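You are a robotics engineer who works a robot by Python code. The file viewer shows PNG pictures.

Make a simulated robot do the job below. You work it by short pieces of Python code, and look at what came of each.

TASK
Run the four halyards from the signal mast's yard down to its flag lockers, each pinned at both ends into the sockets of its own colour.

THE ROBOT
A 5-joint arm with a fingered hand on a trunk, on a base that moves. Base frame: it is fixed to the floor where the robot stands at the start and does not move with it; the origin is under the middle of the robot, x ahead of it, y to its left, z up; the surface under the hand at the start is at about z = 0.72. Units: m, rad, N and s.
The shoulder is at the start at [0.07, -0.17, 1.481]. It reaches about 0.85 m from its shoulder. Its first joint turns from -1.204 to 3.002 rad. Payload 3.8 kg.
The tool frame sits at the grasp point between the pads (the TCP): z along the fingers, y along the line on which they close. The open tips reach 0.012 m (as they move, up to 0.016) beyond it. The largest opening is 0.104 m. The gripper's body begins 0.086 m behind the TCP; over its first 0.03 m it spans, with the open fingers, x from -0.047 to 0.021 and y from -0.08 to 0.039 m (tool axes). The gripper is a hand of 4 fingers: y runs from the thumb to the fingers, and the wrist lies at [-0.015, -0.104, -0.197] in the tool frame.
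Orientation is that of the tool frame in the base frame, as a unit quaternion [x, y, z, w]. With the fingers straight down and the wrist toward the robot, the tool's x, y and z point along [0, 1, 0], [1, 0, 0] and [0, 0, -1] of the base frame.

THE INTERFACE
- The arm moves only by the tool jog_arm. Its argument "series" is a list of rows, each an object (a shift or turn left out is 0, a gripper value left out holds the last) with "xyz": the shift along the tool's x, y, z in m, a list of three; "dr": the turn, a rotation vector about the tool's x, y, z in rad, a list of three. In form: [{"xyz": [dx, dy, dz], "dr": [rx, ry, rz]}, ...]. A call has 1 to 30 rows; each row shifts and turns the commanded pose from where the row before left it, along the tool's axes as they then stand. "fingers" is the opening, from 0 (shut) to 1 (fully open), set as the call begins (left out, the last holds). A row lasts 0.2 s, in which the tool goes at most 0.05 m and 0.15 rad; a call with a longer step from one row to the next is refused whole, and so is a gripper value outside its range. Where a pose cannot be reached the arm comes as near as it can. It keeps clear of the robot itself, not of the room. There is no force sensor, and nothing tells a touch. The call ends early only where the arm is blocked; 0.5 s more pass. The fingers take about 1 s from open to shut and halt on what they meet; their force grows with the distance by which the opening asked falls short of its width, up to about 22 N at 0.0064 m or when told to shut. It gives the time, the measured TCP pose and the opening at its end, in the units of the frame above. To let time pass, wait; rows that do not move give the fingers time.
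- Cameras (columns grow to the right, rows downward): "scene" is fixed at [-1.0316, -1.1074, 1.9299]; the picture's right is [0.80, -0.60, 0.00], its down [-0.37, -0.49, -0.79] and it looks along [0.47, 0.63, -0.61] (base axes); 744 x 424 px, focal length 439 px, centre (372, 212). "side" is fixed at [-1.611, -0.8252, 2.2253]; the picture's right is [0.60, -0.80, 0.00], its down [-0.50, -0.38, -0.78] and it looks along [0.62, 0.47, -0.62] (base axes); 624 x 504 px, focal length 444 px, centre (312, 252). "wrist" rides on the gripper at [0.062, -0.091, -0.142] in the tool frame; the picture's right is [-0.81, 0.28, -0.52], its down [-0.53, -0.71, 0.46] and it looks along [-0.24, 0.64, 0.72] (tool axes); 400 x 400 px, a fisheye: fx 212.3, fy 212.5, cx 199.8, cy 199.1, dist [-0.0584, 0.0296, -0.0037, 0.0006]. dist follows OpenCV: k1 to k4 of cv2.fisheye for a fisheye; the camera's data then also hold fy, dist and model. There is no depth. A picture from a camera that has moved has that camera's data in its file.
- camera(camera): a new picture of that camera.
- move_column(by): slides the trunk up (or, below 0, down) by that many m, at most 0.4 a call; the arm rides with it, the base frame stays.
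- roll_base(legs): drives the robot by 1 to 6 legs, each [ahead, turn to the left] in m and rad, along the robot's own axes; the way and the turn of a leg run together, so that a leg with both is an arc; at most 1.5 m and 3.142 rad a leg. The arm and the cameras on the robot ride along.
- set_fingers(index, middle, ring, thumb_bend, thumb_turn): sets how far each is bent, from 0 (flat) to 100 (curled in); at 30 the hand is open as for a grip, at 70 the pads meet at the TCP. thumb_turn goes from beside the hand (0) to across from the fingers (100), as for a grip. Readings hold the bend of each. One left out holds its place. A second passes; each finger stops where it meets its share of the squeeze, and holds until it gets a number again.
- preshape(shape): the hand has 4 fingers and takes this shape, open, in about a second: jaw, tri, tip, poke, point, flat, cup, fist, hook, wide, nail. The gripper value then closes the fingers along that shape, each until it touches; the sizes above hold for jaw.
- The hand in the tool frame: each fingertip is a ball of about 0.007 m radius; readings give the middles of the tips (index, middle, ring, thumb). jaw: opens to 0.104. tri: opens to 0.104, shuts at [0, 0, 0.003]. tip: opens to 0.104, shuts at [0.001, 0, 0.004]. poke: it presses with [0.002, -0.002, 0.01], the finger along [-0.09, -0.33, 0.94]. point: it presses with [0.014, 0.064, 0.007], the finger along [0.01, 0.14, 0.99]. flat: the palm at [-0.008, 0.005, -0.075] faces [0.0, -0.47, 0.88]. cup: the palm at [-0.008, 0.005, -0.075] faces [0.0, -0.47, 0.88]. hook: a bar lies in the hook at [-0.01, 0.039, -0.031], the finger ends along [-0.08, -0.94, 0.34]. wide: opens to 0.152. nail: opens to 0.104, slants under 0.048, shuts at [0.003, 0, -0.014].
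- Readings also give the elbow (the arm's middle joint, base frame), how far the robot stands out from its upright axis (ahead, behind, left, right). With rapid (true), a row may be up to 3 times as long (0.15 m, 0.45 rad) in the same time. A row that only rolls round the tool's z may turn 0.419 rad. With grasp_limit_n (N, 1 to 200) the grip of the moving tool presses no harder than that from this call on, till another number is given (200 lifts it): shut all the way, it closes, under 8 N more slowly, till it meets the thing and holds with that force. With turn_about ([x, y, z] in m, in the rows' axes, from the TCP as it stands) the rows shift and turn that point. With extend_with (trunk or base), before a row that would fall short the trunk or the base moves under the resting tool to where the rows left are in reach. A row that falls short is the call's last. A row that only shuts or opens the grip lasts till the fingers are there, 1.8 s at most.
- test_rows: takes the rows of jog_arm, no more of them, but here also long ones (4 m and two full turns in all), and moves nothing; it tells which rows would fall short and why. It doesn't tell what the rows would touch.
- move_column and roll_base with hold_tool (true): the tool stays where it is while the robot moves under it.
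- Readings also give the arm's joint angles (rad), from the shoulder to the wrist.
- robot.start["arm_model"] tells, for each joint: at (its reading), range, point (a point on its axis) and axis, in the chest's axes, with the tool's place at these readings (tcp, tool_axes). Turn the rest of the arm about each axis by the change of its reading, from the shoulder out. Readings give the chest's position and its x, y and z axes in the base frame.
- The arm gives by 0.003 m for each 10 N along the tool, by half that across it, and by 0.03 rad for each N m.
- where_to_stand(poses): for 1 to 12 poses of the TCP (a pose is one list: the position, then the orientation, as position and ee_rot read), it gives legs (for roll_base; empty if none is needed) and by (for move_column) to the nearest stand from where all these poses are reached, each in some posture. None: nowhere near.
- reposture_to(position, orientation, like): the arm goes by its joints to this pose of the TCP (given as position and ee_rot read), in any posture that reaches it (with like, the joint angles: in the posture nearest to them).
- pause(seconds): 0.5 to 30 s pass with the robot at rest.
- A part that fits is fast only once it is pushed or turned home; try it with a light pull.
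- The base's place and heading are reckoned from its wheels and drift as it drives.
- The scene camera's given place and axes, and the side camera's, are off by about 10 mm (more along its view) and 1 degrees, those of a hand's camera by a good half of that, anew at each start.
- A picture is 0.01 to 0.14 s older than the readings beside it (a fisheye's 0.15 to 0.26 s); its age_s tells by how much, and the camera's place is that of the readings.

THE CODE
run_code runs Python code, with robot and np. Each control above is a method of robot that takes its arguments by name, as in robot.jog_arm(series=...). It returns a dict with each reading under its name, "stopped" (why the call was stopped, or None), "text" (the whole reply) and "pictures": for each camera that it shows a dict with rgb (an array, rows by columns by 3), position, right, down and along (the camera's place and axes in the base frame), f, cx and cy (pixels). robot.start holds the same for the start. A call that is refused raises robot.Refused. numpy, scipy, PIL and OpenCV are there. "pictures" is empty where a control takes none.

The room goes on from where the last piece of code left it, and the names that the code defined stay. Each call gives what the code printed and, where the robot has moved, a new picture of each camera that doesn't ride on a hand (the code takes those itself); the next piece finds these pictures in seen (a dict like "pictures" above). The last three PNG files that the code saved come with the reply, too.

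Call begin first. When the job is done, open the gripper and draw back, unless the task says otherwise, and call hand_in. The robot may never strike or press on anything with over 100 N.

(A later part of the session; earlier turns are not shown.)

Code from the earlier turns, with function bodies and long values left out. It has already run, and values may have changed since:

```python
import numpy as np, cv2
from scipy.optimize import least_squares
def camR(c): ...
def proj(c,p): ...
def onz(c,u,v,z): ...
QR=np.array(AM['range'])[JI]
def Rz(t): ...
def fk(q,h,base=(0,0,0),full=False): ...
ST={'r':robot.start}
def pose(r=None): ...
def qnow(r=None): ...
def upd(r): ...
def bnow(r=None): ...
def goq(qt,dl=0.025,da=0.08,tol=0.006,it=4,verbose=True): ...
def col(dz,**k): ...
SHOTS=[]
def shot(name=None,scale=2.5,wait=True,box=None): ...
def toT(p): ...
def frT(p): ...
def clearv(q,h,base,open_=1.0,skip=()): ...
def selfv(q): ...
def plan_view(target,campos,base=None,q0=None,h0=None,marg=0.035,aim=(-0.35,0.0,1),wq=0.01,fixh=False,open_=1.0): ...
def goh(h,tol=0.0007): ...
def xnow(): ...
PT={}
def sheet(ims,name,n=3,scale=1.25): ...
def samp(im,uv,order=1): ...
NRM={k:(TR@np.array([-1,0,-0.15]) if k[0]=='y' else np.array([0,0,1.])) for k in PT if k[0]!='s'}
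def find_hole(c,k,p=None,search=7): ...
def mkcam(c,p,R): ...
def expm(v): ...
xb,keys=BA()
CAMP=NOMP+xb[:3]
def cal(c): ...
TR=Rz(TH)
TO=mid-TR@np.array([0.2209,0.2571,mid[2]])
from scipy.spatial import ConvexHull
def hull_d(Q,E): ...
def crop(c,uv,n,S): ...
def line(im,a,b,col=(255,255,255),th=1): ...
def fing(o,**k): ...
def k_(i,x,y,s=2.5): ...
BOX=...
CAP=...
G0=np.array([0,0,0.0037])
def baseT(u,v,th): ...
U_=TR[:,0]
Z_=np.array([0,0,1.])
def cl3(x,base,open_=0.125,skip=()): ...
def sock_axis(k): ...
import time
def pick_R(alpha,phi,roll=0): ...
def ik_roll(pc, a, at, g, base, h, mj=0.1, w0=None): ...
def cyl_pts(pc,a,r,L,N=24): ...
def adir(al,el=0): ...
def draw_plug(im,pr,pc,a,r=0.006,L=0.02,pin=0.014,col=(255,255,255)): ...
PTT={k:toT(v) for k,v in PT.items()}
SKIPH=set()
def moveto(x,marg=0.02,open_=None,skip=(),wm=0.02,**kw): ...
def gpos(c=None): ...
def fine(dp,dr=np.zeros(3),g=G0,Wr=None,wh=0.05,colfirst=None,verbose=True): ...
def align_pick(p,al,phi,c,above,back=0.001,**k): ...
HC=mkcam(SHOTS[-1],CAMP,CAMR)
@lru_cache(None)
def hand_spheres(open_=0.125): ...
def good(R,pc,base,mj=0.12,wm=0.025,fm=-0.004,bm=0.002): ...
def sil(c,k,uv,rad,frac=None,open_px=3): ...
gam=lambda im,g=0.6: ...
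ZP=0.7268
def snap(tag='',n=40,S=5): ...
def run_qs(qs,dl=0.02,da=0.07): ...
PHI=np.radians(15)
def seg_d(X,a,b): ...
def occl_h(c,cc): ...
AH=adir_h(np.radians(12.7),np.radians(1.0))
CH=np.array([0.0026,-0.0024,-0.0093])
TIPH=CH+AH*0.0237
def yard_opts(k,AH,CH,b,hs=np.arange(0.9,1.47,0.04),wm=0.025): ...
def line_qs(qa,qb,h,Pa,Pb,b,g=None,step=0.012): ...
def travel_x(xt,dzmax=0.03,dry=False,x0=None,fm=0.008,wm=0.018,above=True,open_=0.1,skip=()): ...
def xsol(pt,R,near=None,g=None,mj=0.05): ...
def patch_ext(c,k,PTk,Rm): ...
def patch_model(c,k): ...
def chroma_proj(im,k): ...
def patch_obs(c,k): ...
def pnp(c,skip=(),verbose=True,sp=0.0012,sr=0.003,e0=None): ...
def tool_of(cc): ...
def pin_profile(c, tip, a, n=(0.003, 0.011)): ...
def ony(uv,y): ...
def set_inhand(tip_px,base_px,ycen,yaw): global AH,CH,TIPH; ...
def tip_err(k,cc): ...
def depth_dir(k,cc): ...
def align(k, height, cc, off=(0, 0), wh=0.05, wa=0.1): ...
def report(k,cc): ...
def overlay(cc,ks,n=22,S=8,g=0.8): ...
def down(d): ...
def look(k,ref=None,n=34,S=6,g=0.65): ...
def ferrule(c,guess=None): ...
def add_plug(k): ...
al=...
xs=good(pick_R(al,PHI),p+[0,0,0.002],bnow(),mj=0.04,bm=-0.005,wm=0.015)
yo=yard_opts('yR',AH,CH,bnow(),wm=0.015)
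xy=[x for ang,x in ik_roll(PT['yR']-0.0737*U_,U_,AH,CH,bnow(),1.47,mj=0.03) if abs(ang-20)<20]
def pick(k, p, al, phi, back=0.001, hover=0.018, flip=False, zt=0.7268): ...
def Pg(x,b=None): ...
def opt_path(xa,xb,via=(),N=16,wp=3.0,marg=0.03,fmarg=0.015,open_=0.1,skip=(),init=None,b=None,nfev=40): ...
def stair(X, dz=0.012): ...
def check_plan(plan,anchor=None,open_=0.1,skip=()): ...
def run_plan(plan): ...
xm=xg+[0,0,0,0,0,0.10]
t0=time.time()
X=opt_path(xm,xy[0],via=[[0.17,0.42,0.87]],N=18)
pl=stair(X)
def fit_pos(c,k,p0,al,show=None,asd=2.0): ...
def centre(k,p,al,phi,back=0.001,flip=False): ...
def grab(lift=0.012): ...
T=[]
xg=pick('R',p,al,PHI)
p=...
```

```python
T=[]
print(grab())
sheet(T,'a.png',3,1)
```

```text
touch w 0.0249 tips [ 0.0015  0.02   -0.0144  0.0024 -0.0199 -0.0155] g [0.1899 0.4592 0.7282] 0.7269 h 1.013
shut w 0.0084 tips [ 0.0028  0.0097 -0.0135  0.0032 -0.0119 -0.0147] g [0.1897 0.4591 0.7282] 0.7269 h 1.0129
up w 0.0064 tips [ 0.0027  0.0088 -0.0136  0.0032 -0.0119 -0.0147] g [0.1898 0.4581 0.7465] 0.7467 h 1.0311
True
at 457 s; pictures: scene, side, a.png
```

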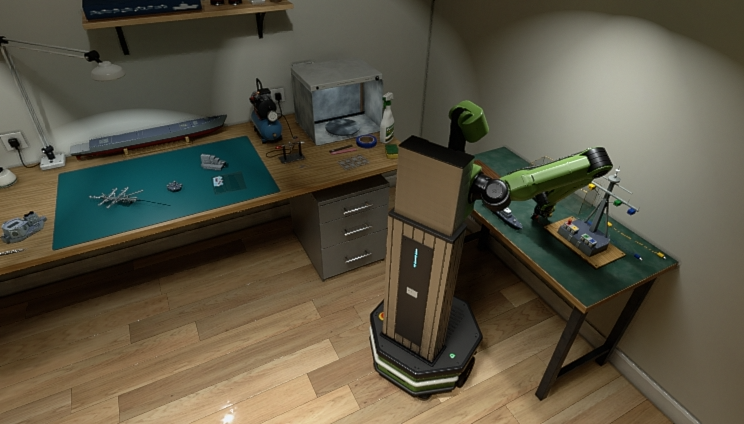

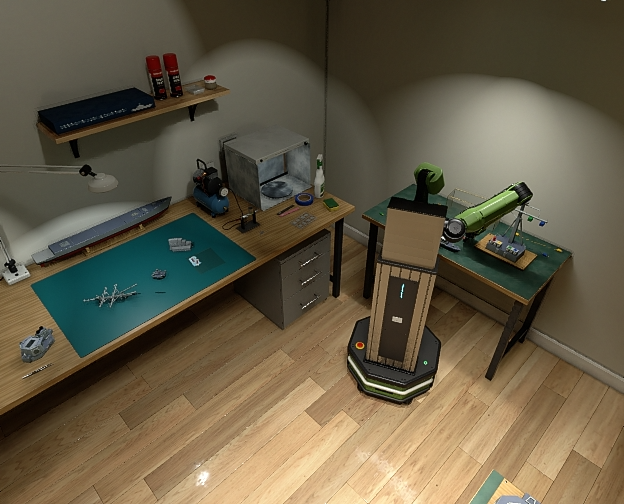

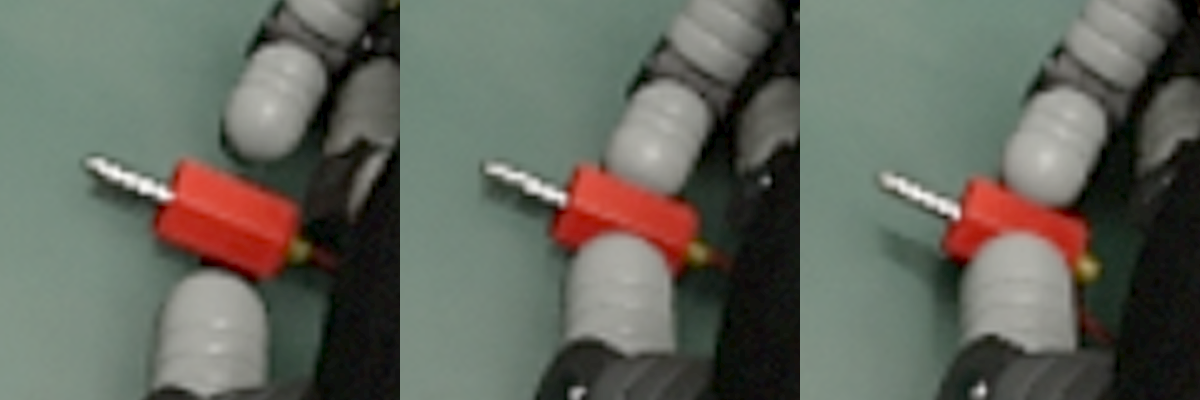

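```python
def yard_x(k,gap,h,near_ang,mj=0.04):
    o=ik_roll(PT[k]-gap*U_,U_,AH,TIPH,bnow(),h,mj=mj); return min(o,key=lambda t:abs(t[0]-near_ang)) if o else None
for h in (1.42,1.45,1.47):
    for gap in (0.05,0.02,-0.014): print(h,gap,yard_x('yR',gap,h,20))
col(0.08)
xy=yard_x('yR',0.05,1.46,20)[1]
X=opt_path(xnow(),xy,via=[[0.17,0.42,0.87]],N=18); pl=stair(X); cm,PP=check_plan(pl,PTT['lR']+[0,0,0.025])
if cm.min()>0.02 and run_plan(pl):
    goq(xy[:5]); c=shot('a.png',2.5); cc=pnp(c); report('yR',cc)
```

```text
1.42 0.05 (np.float64(19.464922711058264), array([-0.0132,  0.376 ,  1.9136, -1.8639,  2.1526,  1.42  ]))
1.42 0.02 (np.float64(19.063020214030917), array([ 0.0689,  0.3819,  1.8096, -1.839 ,  2.1209,  1.42  ]))
1.42 -0.014 (np.float64(18.922711058263975), array([ 0.1626,  0.3867,  1.6821, -1.7993,  2.0851,  1.42  ]))
1.45 0.05 (np.float64(20.602853745541022), array([-0.0345,  0.359 ,  1.833 , -1.7548,  2.1632,  1.45  ]))
1.45 0.02 (np.float64(20.139120095124852), array([ 0.0496,  0.365 ,  1.7293, -1.7332,  2.132 ,  1.45  ]))
1.45 -0.014 (np.float64(19.923900118906065), array([ 0.1462,  0.3701,  1.601 , -1.6965,  2.0963,  1.45  ]))
1.47 0.05 (np.float64(21.373365041617124), array([-0.0438,  0.3474,  1.7745, -1.6817,  2.168 ,  1.47  ]))
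1.47 0.02 (np.float64(20.875148632580263), array([ 0.0416,  0.3536,  1.6706, -1.6617,  2.1373,  1.47  ]))
1.47 -0.014 (np.float64(20.617122473246138), array([ 0.14  ,  0.359 ,  1.5412, -1.6263,  2.102 ,  1.47  ]))
plan: legs 28 clear [0.061 0.057 0.104 0.111] box [0.171 0.372 0.826] [0.195 0.458 0.971] max reach of cord 0.167
 pnp [('lYh', [0.0, 0.0]), ('lGp', [-0.1, 0.1]), ('lBp', [0.1, -0.1])] e [-0.6  0.3  0.   0.4  1.3 -0.6]
 tip: gap 50.1  depth 0.59  across 1.07 mm | tilt depth -0.1 across -0.1 deg
at 500 s; pictures: scene, side, a.png
```

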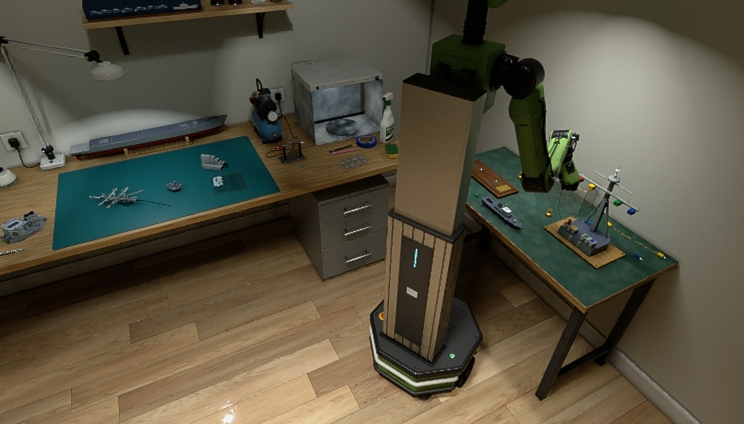

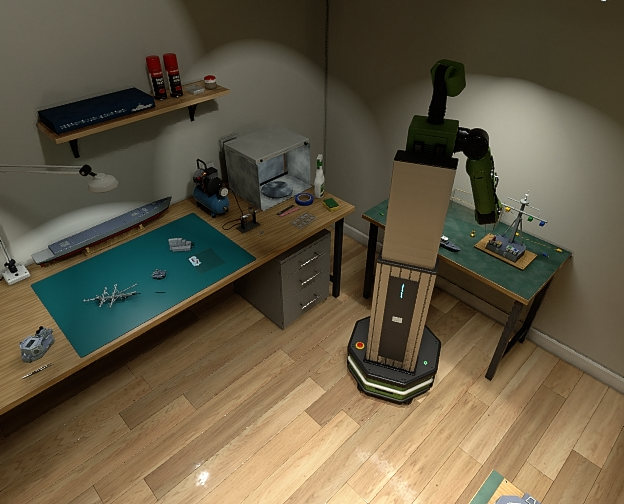

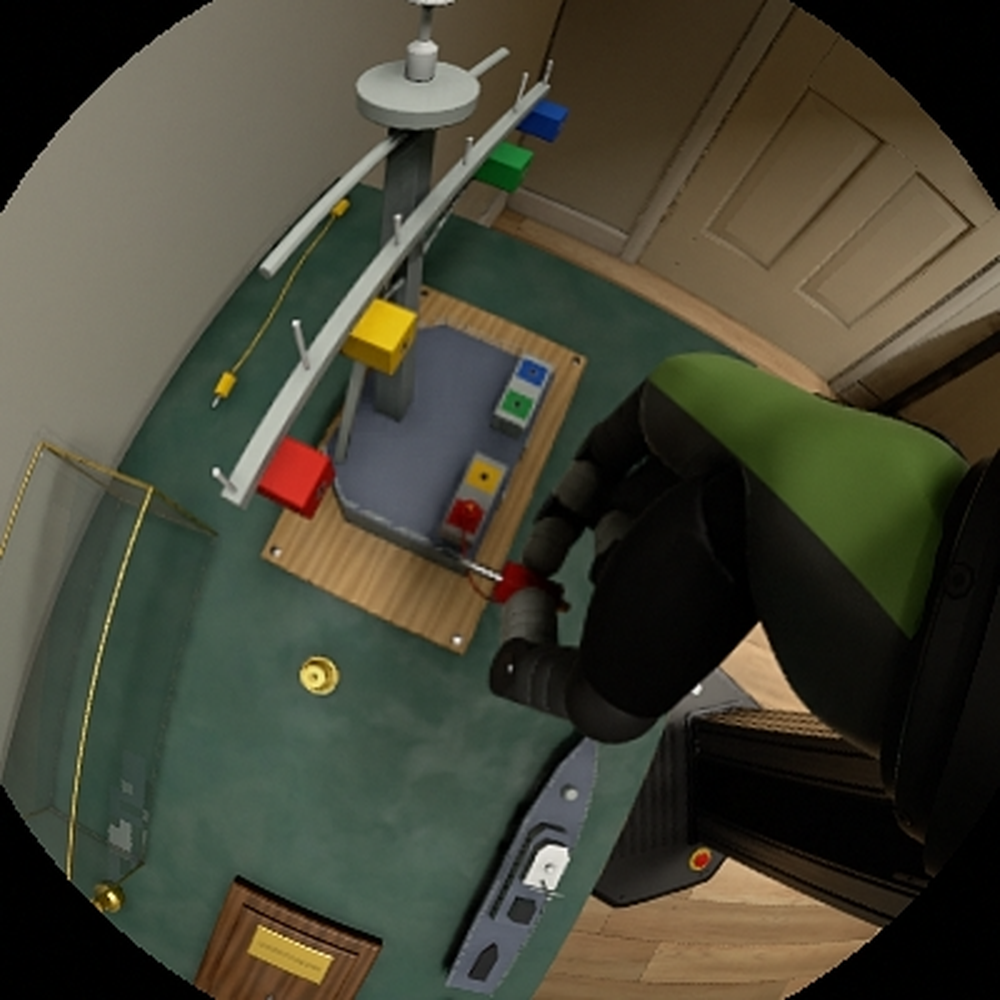

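```python
BLK=dict(L=0.0224,w=0.0087,lo=0.0082,hi=0.0084)
def blk_pts(k): return PT[k]+np.array([[a,b,c] for a in (0,BLK['L']) for b in (-BLK['w'],BLK['w']) for c in (-BLK['lo'],BLK['hi'])])@TR.T
def hand_mask(c,uv):
    m=np.zeros(len(uv),bool)
    for s in hand_spheres(0.1)[:-3]:
        m|=np.linalg.norm(uv-proj(HC,s[:3]),axis=1)<215*s[3]/np.linalg.norm(s[:3]-CAMP)*1.15+2
    m|=seg_d(uv,proj(HC,CH-AH*0.012),proj(HC,CH+AH*0.008))<13; m|=seg_d(uv,proj(HC,CH),proj(HC,TIPH))<5
    return m
def blk_obs(cc,k,search=3.0):
    B=blk_pts(k); Q=proj(cc,B)
    if Q.min()<6 or Q.max()>393 or np.hypot(*(Q-200).T).max()>226: return []
    h=ConvexHull(Q).vertices; ch=chroma_proj(cc['rgb'],k[1]); out=[]; cen=Q.mean(0); bar=proj(cc,frT(np.array([[0.29,PTT[k][1]+d,0.973] for d in (-0.03,0,0.03)]))); br=0.0065*212/np.linalg.norm(PT[k]-cc['position'])+2
    for i in range(len(h)):
        a,b=h[i],h[i-1]; L=np.linalg.norm(Q[a]-Q[b])
        if L<5: continue
        n=np.array([-(Q[a]-Q[b])[1],(Q[a]-Q[b])[0]])/L
        if n@(Q[a]-cen)<0: n=-n
        for t in np.arange(2.5,L-2.4,1.5)/L:
            P_=B[a]+(B[b]-B[a])*t; uv=proj(cc,P_)
            if min(seg_d(uv[None],bar[0],bar[1])[0],seg_d(uv[None],bar[1],bar[2])[0])<br or hand_mask(cc,uv[None])[0]: continue
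            s=np.arange(-search-2.5,search+2.51,0.25); v=samp(ch,uv+s[:,None]*n); vi,vo=v[:5].mean(),v[-5:].mean()
            g=v[6:]-v[:-6]; j=g.argmin()+3
            if abs(s[j])>search or g.min()>-8: continue
            lo,hi=max(0,j-9),min(len(s)-1,j+9); vi,vo=v[lo],v[hi]
            if vi-vo<14 or vo>0.5*vi: continue
            e=s[lo]+0.25*(np.clip((v[lo:hi+1]-vo)/(vi-vo),0,1).sum()-0.5); out.append((P_,n,uv+e*n))
    return out
def pnp(c,skip=(),verbose=True,sp=0.0012,sr=0.003,e0=None,blocks=True):
    c0=cal(c); e=np.zeros(7)
    if e0 is not None: e[:6]=e0[:6]
    mk=lambda e:mkcam(c0,c0['position']+e[:3],expm(e[3:6])@camR(c0))
    for it in range(3):
        cc=mk(e); ob=[]; eb=[]; nb={}
        for k in NRM:
            if k[0]=='y' and blocks and k not in skip and k not in SKIPH:
                o=blk_obs(cc,k,3.0 if it==0 else 1.8); eb+=o; nb[k]=len(o)
            if k in skip or k in SKIPH: continue
            d=cc['position']-PT[k]; cosv=d@NRM[k]/np.linalg.norm(d); r=find_hole(cc,k,search=4 if it==0 else 1.5) if cosv>0.3 else None
            if r is not None and r[1]>0.3 and not hand_mask(cc,r[0][None])[0]: ob.append((k,'h',r[0],0.15))
            elif k[0]=='l' and cosv>0.17:
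                r=patch_obs(cc,k)
                if r is not None and 0.75<r[1]<1.3: ob.append((k,'p',r[0]-(patch_model(cc,k)[0]-proj(cc,PT[k])),0.35))
        if not ob and not eb: break
        EP,EN,EU=[np.array([o[i] for o in eb]).reshape(-1,d) for i,d in ((0,3),(1,2),(2,2))]
        f=lambda e:np.concatenate([(proj(mk(e),PT[k])-uv)/sd for k,_,uv,sd in ob]+[(((proj(mk(e),EP)-EU)*EN).sum(1)+e[6]*1000)/0.7,e[:3]/sp,e[3:6]/sr,[e[6]/0.0003]])
        s=least_squares(f,e,x_scale=1e-3,loss='soft_l1',f_scale=1.2); e=s.x
    cc=mk(e); cc['e']=e; cc['n']=len(ob)
    if verbose: print(' pnp',[(k+t,(proj(cc,PT[k])-uv).round(1).tolist()) for k,t,uv,sd in ob],{k:v for k,v in nb.items() if v},'edge rms %.2f'%(np.std(((proj(cc,EP)-EU)*EN).sum(1)) if eb else 0),'e',(e*1000).round(1))
    return cc
def draw_blk(im,pr,k,col_=(255,255,255)):
    B=pr(blk_pts(k))
    for a in range(8):
        for b in (1,2,4):
            if not a&b: line(im,B[a],B[a+b],col_)
def pinview(shots,name=None):
    ims=[]
    for c in shots:
        im,s_,w_2,t0,ax,nr=pin_profile(c,TIPH,AH); im=np.clip(im,0,255).astype(np.uint8); im=cv2.resize(gam(im,0.7),None,fx=3,fy=3,interpolation=cv2.INTER_LINEAR)
        line(im,np.array([0,28.5*3]),np.array([im.shape[1],28.5*3]),(0,255,255)); x0=(np.argmin(np.abs(s_))+.5)*3; line(im,np.array([x0,0]),np.array([x0,200]),(0,255,255)); ims.append(im)
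    if name: sheet(ims,name,min(3,len(ims)),1)
    return t0,ax,nr
fing(0,grasp_limit_n=20); c=shot()
cc=pnp(c); report('yR',cc)
T=[]
for k in ('yR','yY','yG'):
    im,pr=crop(cc,proj(cc,PT[k]+0.008*U_),25,8); draw_blk(im,pr,k); T.append(im)
sheet(T,'a.png',3,1)
t0,ax,nr=pinview(SHOTS[-3:],'b.png'); print(np.mean([s['tips'][[0,3]] for s in SHOTS[-3:]],0),ferrule(c))
```

```text
pnp [('lYh', [0.0, -0.2]), ('lGp', [-0.1, -0.0]), ('lBp', [0.0, -0.2])] {'yR': 26, 'yY': 30, 'yG': 22, 'yB': 16} edge rms 0.53 e [-1.6  0.8  0.6  0.5 -2.3 -2.1 -0. ]
 tip: gap 50.6  depth -0.13  across 1.34 mm | tilt depth -0.3 across -0.2 deg
[[ 0.0039  0.0089 -0.0134]
 [ 0.0033 -0.0126 -0.015 ]] [0. 0.]
at 501 s; pictures: scene, side, a.png, b.png
```

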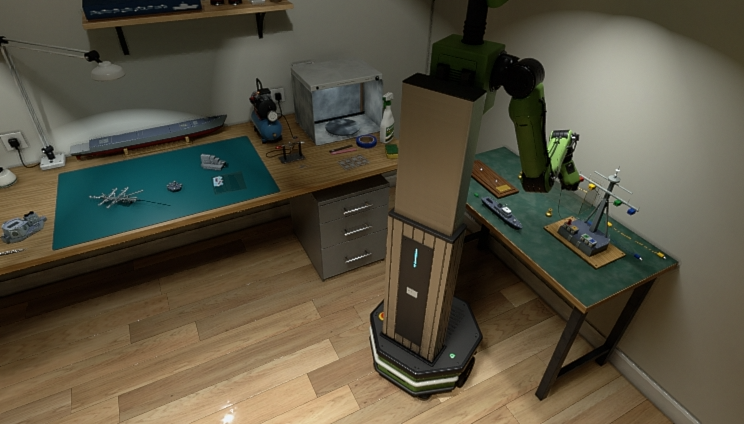

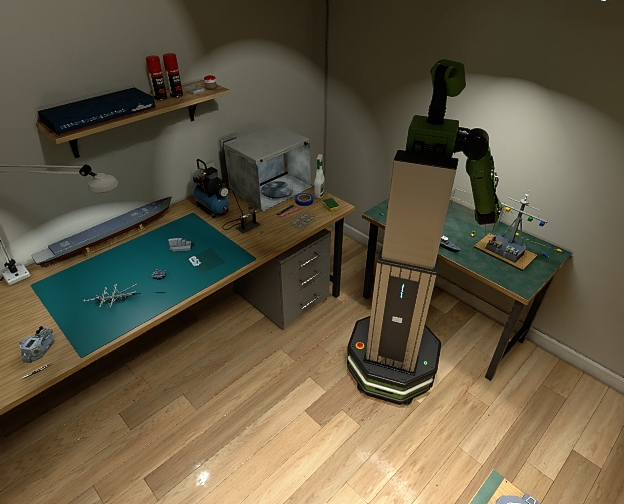

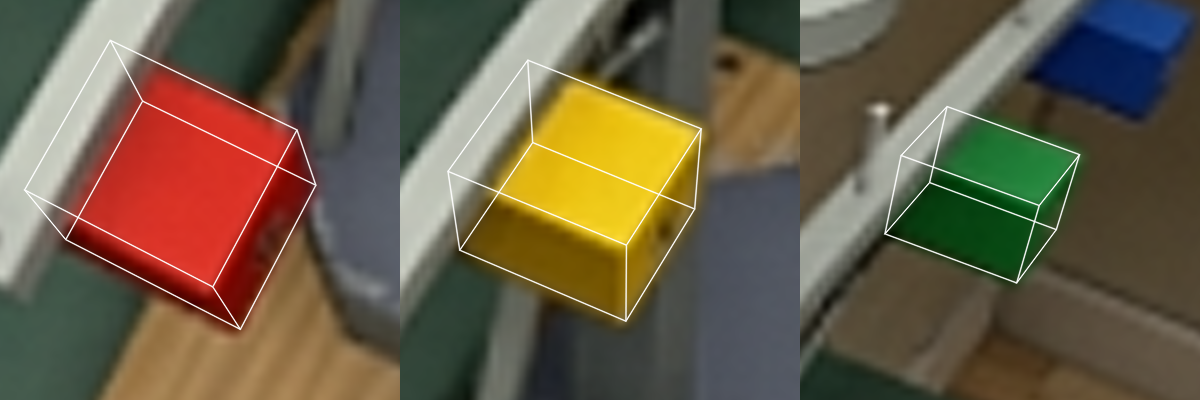

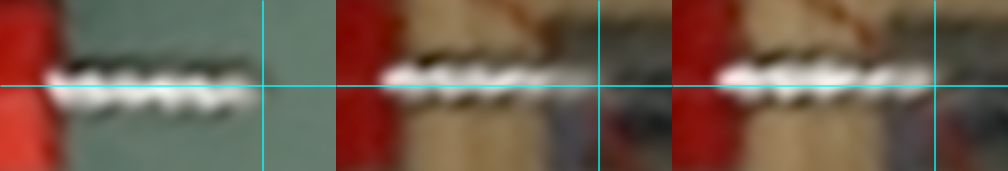

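```python
set_inhand(t0+0.2*ax-0.4*nr,t0-16.5*ax-0.45*nr,-0.0021,1.0)
def lookY(k,n=34,S=6,g=0.75,e0=None):
    c=shot(); cc=pnp(c,e0=e0,verbose=False); r=report(k,cc); p,R=tool_of(cc); im,pr=crop(cc,proj(HC,CH+AH*0.014),n,S); im=gam(im,g)
    for s_ in (TIPH,CH+AH*0.0097,CH-AH*0.0097): cv2.circle(im,tuple(pr(p+R@s_).astype(int)),2,(0,255,255))
    cv2.drawMarker(im,tuple(pr(PT[k]).astype(int)),(255,0,255),cv2.MARKER_CROSS,9)
    cv2.putText(im,'%.1f'%(r[0]*1000),(5,20),0,0.7,(255,255,0),2); T.append(im); return cc,r
T=[]
for gap in (0.025,0.012,0.005):
    align('yR',gap,cc,wh=3); cc,r_=lookY('yR',e0=cc['e']); print(cc['e']*1000,cc['n'])
sheet(T,'a.png',3,1); pinview(SHOTS[-3:],'b.png');
```

```text
in hand: tip [24.7  -1.69 -1.89] phi 13.3 yaw 1.0 centre [ 1.83 -2.1  -7.31]
  fine dq [ 0.0784  0.0079 -0.0898  0.0015 -0.0381 -0.    ] left [-0.0023  0.0006  0.0007] [-0.9  0.1 -0. ]
 tip: gap 25.0  depth -0.36  across -0.01 mm | tilt depth 0.2 across -0.0 deg
[-1.4862  1.6086  0.8773  1.7173 -1.4482  1.5212 -0.14  ] 3
  fine dq [ 0.0344  0.0026 -0.0465  0.0168 -0.0122 -0.    ] left [-0.0012  0.0001  0.0007] [-0.1  0.  -0. ]
 tip: gap 11.6  depth -0.15  across 0.85 mm | tilt depth 0.4 across -0.1 deg
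[-0.7869 -0.1076  0.7827  5.5391  0.1856  0.0429 -0.0758] 2
  fine dq [ 0.0136  0.0035 -0.0208  0.0135 -0.0067 -0.    ] left [-0.0006  0.0001  0.0004] [-0.1  0.  -0. ]
 tip: gap 5.5  depth -0.12  across 0.15 mm | tilt depth 0.0 across 0.0 deg
[ 0.3882  0.2832  2.8431  5.8506 -0.5232 -0.9058 -0.0557] 1
at 505 s; pictures: scene, side, a.png, b.png
```

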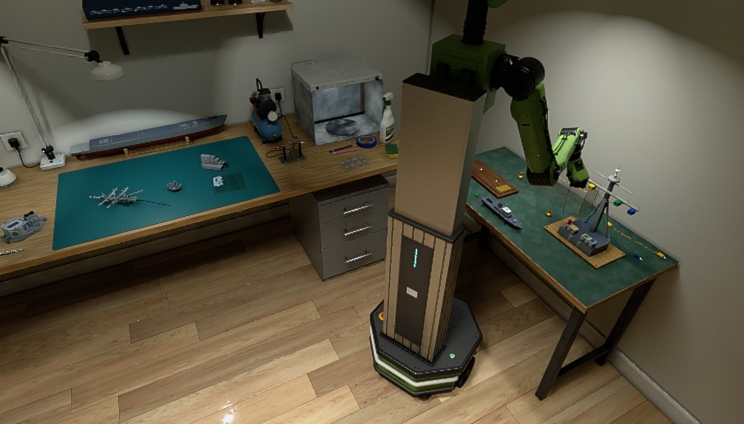

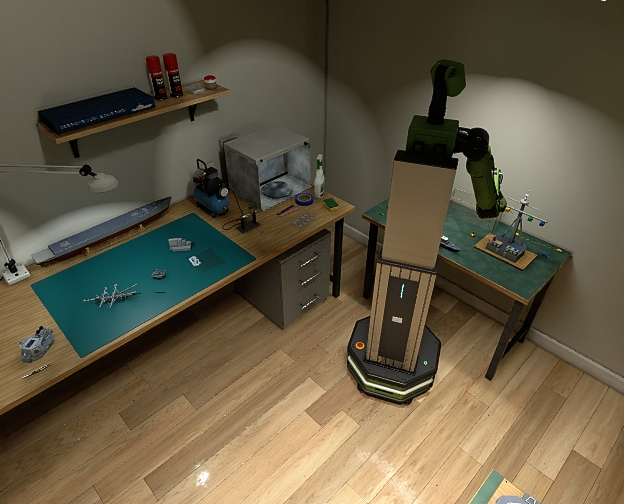

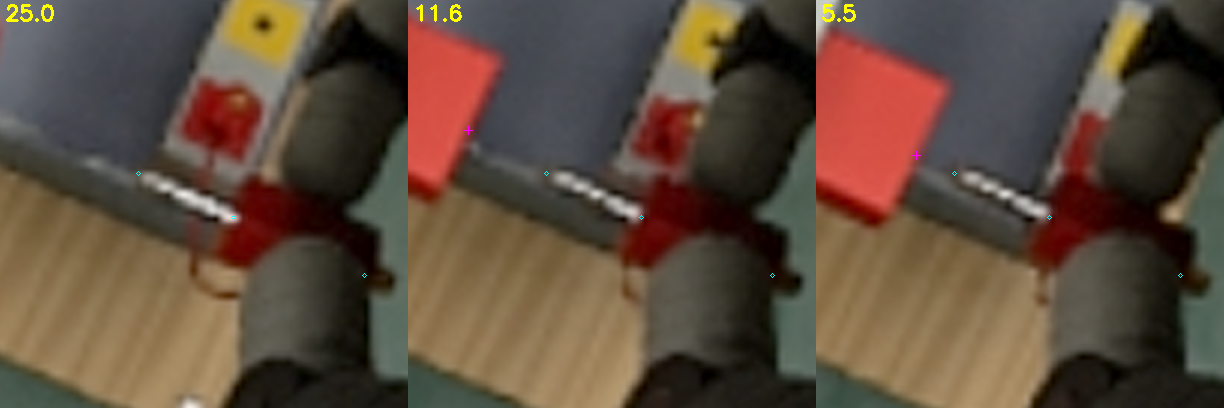

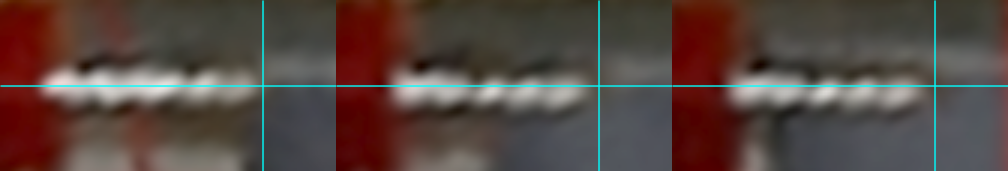

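```python
def push(k,d):
    ax_=sock_axis(k); Wr=0.1*(np.eye(3)-np.outer(ax_,ax_))+0.004*np.outer(ax_,ax_); return fine(ax_*d,np.zeros(3),TIPH,Wr,3,verbose=False)
T=[]
for d in (0.004,0.003,0.003):
    push('yR',d); cc,r_=lookY('yR',e0=cc['e']); print((SHOTS[-1]['tips'][[0,3]].ravel()*1000).round(1))
sheet(T,'a.png',3,1)
```

```text
tip: gap 1.4  depth -0.06  across -0.77 mm | tilt depth -0.0 across 0.0 deg
[  4.5   8.9 -13.3   3.9 -12.6 -14.8]
 tip: gap -1.8  depth -0.87  across -0.01 mm | tilt depth 0.1 across 0.1 deg
[  4.5   8.9 -13.3   3.2 -13.3 -15. ]
 tip: gap -5.0  depth -1.34  across -0.81 mm | tilt depth -0.1 across 0.0 deg
[  3.6   7.7 -12.6   1.6 -12.5 -14.6]
at 508 s; pictures: scene, side, a.png
```

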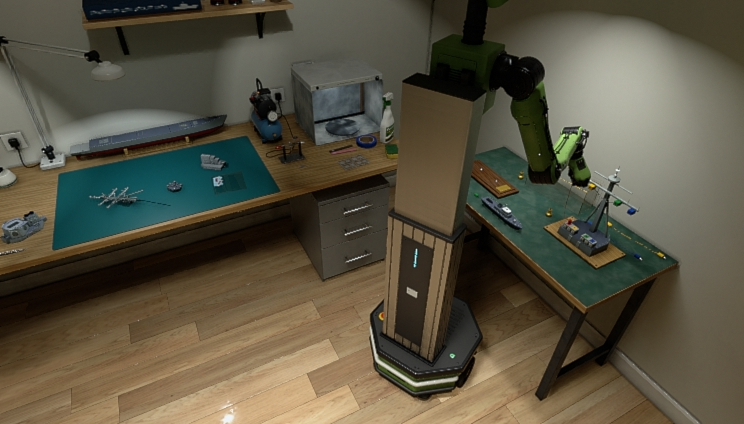

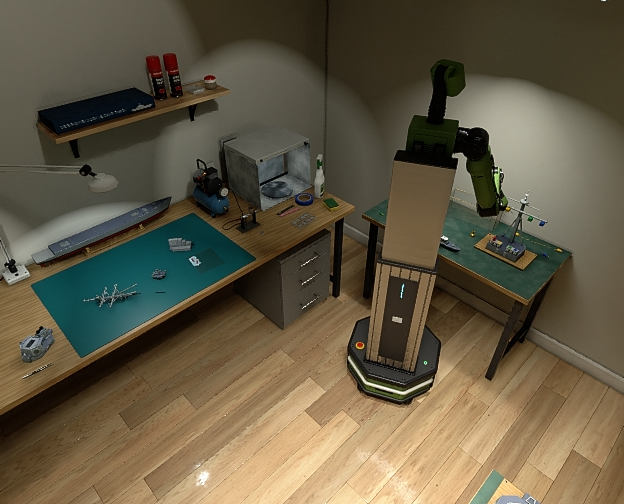

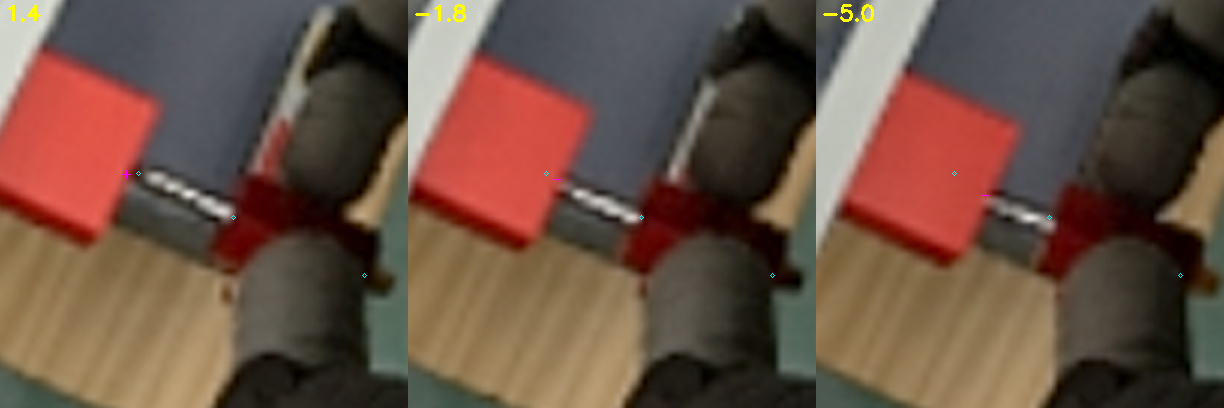

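```python
T=[]
for d in (0.003,0.003,0.003,0.002,0.002,0.0015):
    push('yR',d); cc,r_=lookY('yR',e0=cc['e']); print((SHOTS[-1]['tips'][[0,3]].ravel()*1000).round(1),ST['r']['width'])
sheet(T,'a.png',3,1)
```

```text
tip: gap -7.6  depth -1.53  across 0.24 mm | tilt depth 0.1 across 0.2 deg
[  3.6   7.7 -12.6   3.2 -12.8 -15. ] 0.0046
 tip: gap -8.4  depth -1.01  across -0.30 mm | tilt depth -0.2 across 0.3 deg
[  3.6   7.7 -12.6   2.9 -12.7 -13.4] 0.0047
 tip: gap -10.5  depth -0.20  across -0.50 mm | tilt depth -0.7 across 0.1 deg
[  3.6   7.7 -12.6   1.6 -12.9 -13.7] 0.0047
 tip: gap -12.2  depth -1.05  across -0.47 mm | tilt depth -0.2 across 0.3 deg
[  3.6   7.7 -12.6   3.8 -13.3 -13.1] 0.0043
 tip: gap -14.6  depth -1.05  across -0.43 mm | tilt depth -0.3 across 0.3 deg
[  3.6   7.7 -12.6   3.8 -13.3 -13.1] 0.0043
 tip: gap -15.5  depth -0.86  across -0.28 mm | tilt depth -0.1 across 0.3 deg
[  3.6   7.7 -12.6   3.8 -13.3 -13.1] 0.0043
at 515 s; pictures: scene, side, a.png
```

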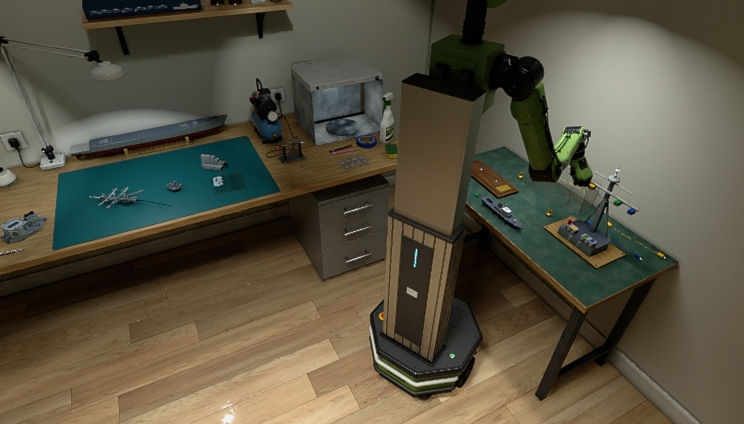

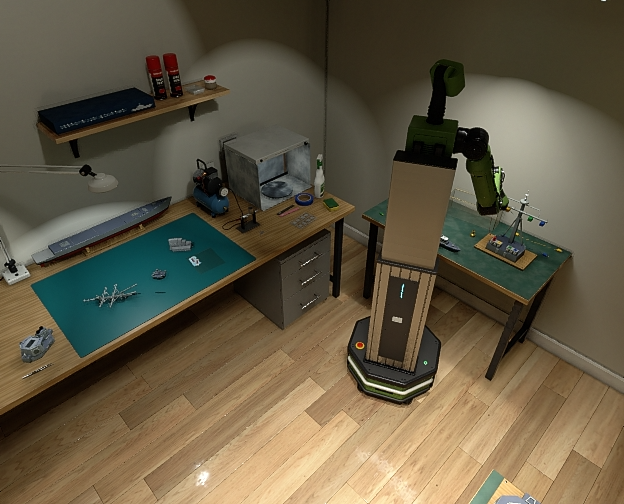

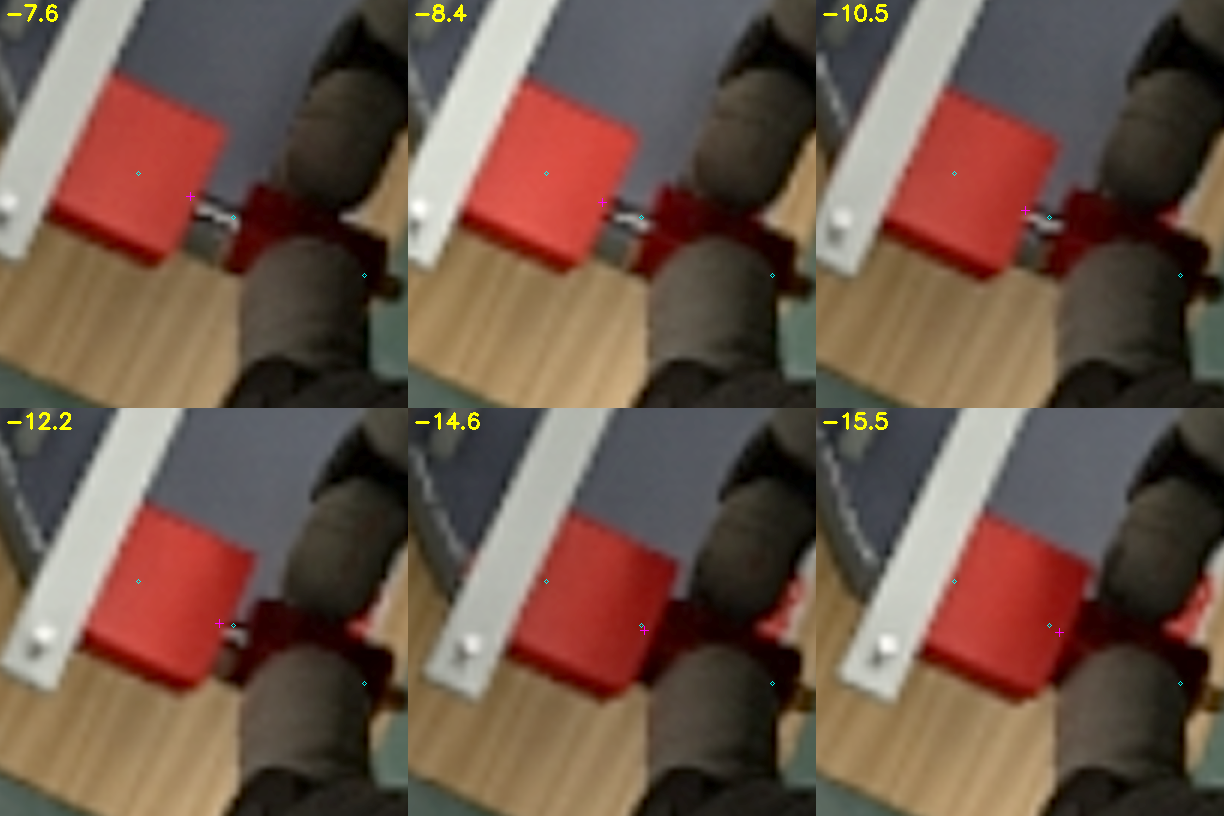

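```python
T=[]
for d in (0.0015,0.0015,0.0015):
    push('yR',d); cc,r_=lookY('yR',e0=cc['e'],g=0.5); print((SHOTS[-1]['tips'][[0,3]].ravel()*1000).round(1),ST['r']['width'])
sheet(T,'a.png',3,1)
```

```text
tip: gap -15.5  depth -0.90  across -0.33 mm | tilt depth -0.1 across 0.3 deg
[  3.6   7.7 -12.6   3.5 -12.4 -14. ] 0.0043
 tip: gap -15.6  depth -0.97  across -0.23 mm | tilt depth -0.1 across 0.2 deg
[  3.6   7.7 -12.6   3.1 -13.6 -14.6] 0.0043
 tip: gap -16.8  depth -0.04  across -0.28 mm | tilt depth -0.1 across 0.3 deg
[  3.6   7.7 -12.6   2.  -12.9 -14.5] 0.0043
at 518 s; pictures: scene, side, a.png
```

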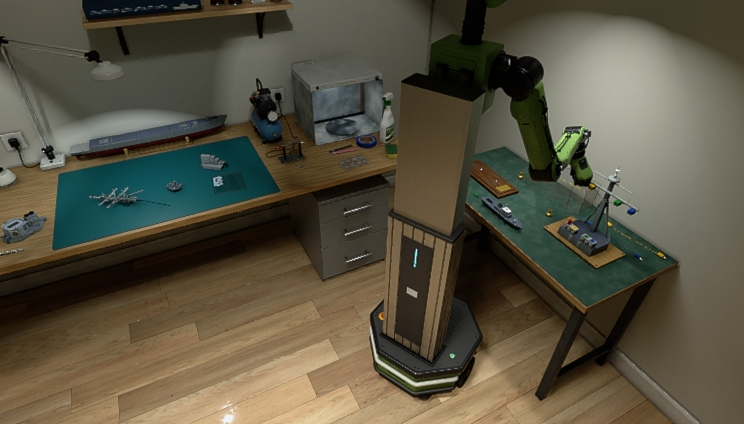

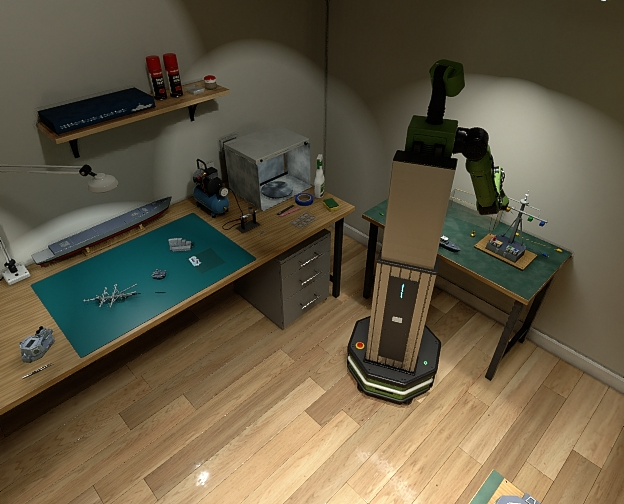

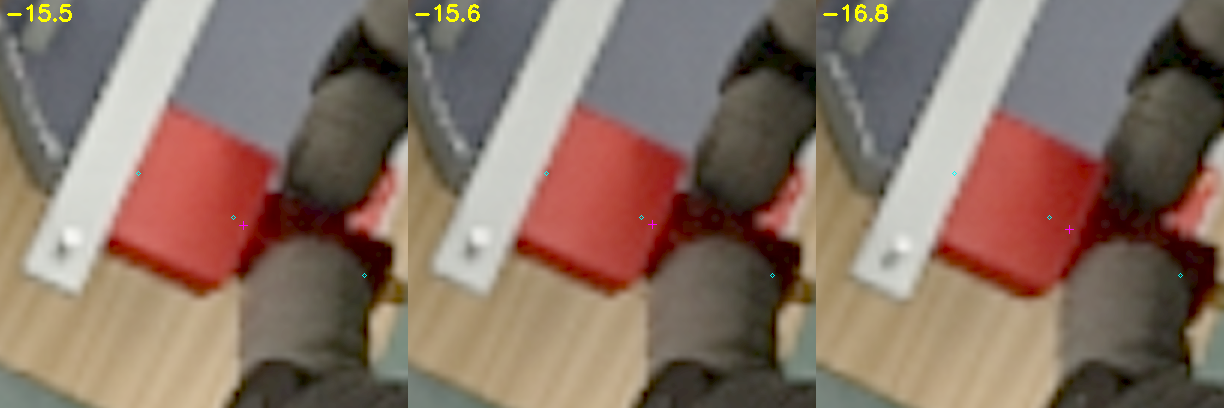

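```python
T=[]
push('yR',0.002); cc,r_=lookY('yR',e0=cc['e'],g=0.5)
push('yR',-0.003); fing(0.24,grasp_limit_n=5); cc,r_=lookY('yR',e0=cc['e'],g=0.5)
p,R=pose(); fine(-R[:,2]*0.025,Wr=0.02*np.eye(3),wh=1); cc,r_=lookY('yR',e0=cc['e'],g=0.6)
fine(-U_*0.05+Z_*0.015,Wr=0.02*np.eye(3),wh=1)
sheet(T,'a.png',3,1); add_plug('yR')
x=plan_view(frT([0.24,0.30,0.87]),frT([0.07,0.30,0.97]),aim=(-0.35,-0.3,1),q0=[-0.5,0.8,1.7,-0.5,2.0],marg=0.05,wq=0.02,open_=0.24)
if moveto(x,marg=0.03): c=shot('b.png',2.5); cc=pnp(c)
```

```text
tip: gap -18.7  depth -0.11  across -0.23 mm | tilt depth 0.0 across 0.1 deg
 tip: gap -21.7  depth 0.90  across -0.88 mm | tilt depth -0.2 across 0.1 deg
  fine dq [-0.02    0.0271  0.094  -0.0798  0.0055  0.    ] left [ 0.0056  0.02   -0.0087] [-1.6 -0.2 -0.2]
 tip: gap -17.9  depth -17.05  across -16.33 mm | tilt depth -1.0 across -0.3 deg
  fine dq [-0.1309  0.0035  0.2245 -0.1059  0.0503  0.    ] left [ 0.0055  0.0046 -0.0049] [-0.3  0.  -0. ]
view q [-0.5491  0.5465  1.5497 -0.3194  2.0891  1.4027] cam [0.0758 0.2941 0.9752] tcp [0.137  0.3046 0.8099] dist 0.195 aimerr 4 (0.0506, 'lockL', 4)
 pnp [('yYh', [-0.3, 0.1]), ('lYh', [0.1, 0.1]), ('lGh', [-0.0, 0.0]), ('lBh', [-0.1, -0.1])] {'yY': 24} edge rms 0.43 e [ 0.3 -0.7 -0.8  3.2 -0.1 -0.5 -0.4]
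at 533 s; pictures: scene, side, a.png, b.png
```

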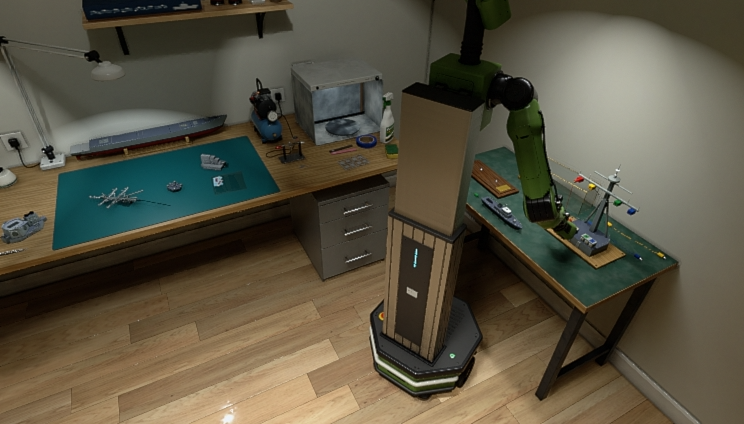

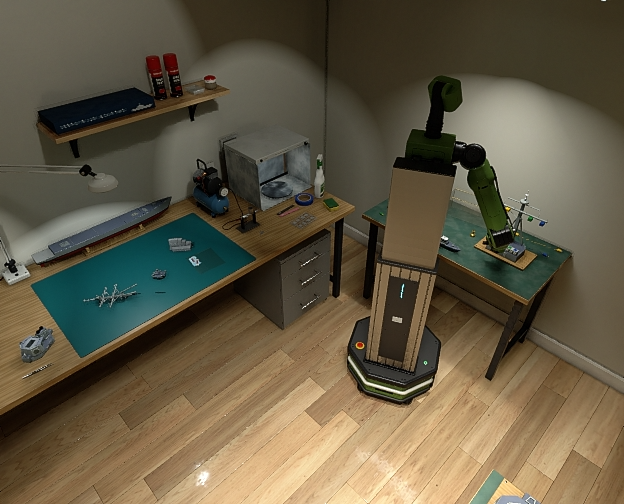

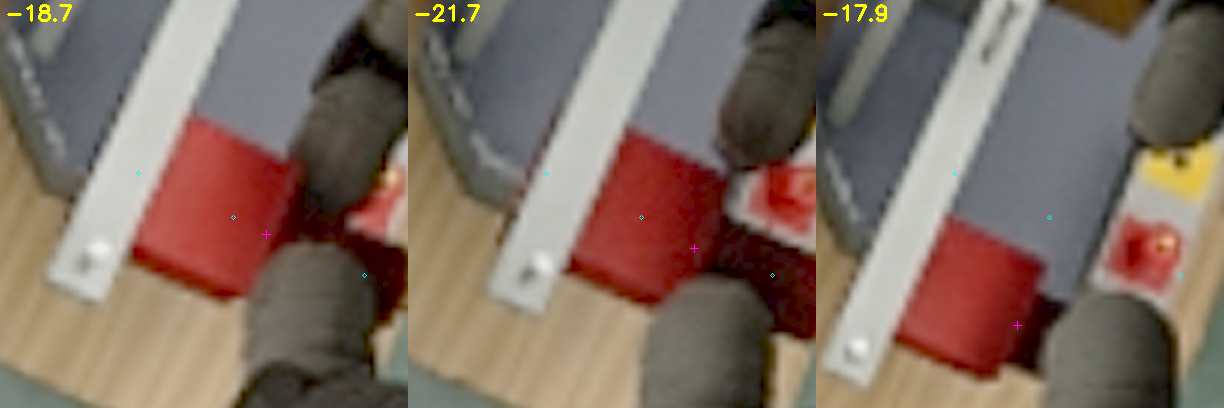

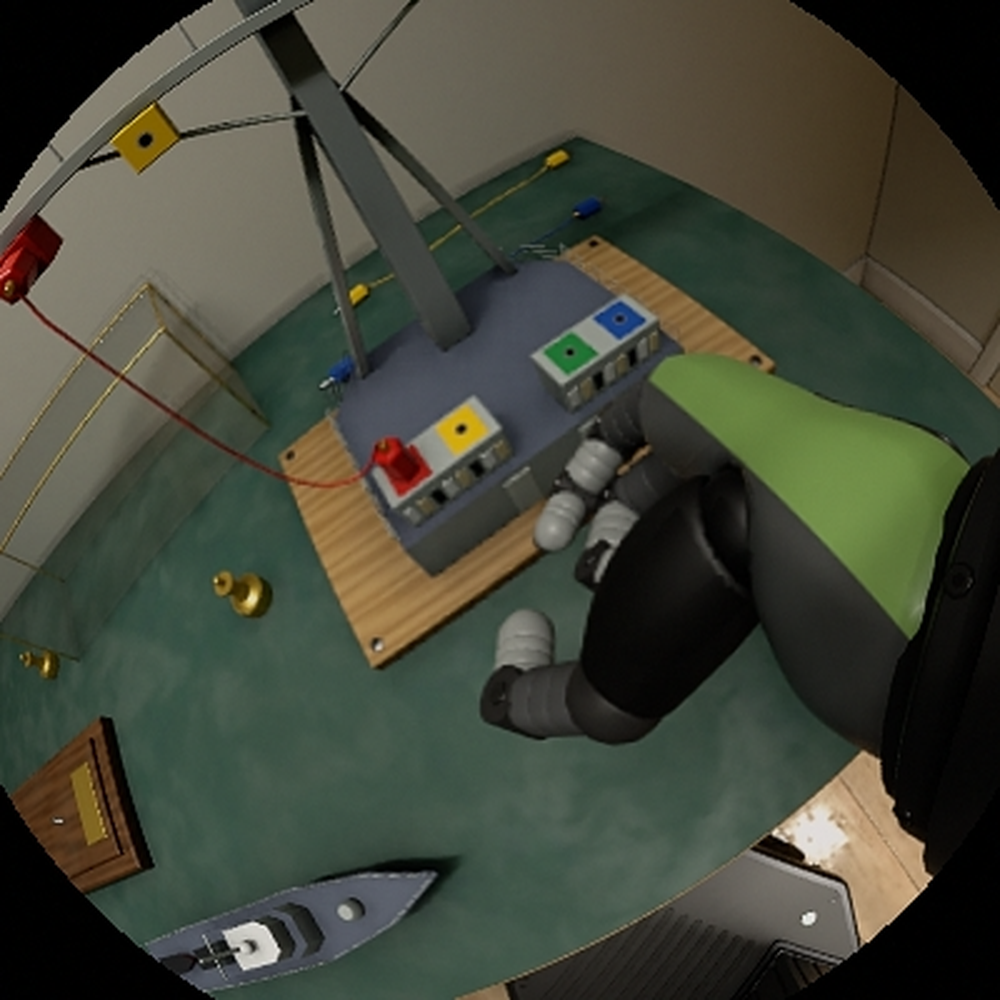

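```python
CAP['cordR']=([0.225,0.335,0.80],[0.243,0.377,0.95],0.006)
TO_0=None
mid0=(xb[6+3*keys.index('lR'):9+3*keys.index('lR')]+xb[6+3*keys.index('lB'):9+3*keys.index('lB')])/2; TR0=Rz(np.radians(-8.832)); TO0=mid0-TR0@np.array([0.2209,0.2571,mid0[2]])
toT0=lambda p:(p-TO0)@TR0
for xy in ((440,493),(500,510),(565,530)): print(toT0(onz(*k_(4,*xy),0.0)))
for xy in ((672,673),(757,671)): print(toT0(onz(*k_(5,*xy),0.0)))
ims=[]
for i in (19,21,22):
    c=SHOTS[i]; cc=cal(c); im,pr=crop(cc,np.array([130,200]),90,3); im=gam(im,0.6)
    for u,cl in ((0.525,(255,0,0)),(0.55,(0,255,255))):
        Q=pr(frT(np.array([[u,v,0] for v in np.linspace(-0.9,0,12)])))
        for j in range(11): line(im,Q[j],Q[j+1],cl)
    Q=pr(frT(np.array([[0.525,v,0.7205] for v in np.linspace(0,0.15,6)])))
    for j in range(5): line(im,Q[j],Q[j+1],(255,0,0))
    ims.append(im)
sheet(ims[:2],'a.png',2,1.2)
```

```text
[ 0.517  -0.4456  0.    ]
[ 0.5184 -0.6133  0.    ]
[ 0.5153 -0.8291  0.    ]
[ 0.5188 -0.5873  0.    ]
[ 0.5064 -0.8545 -0.    ]
at 533 s; pictures: a.png
```

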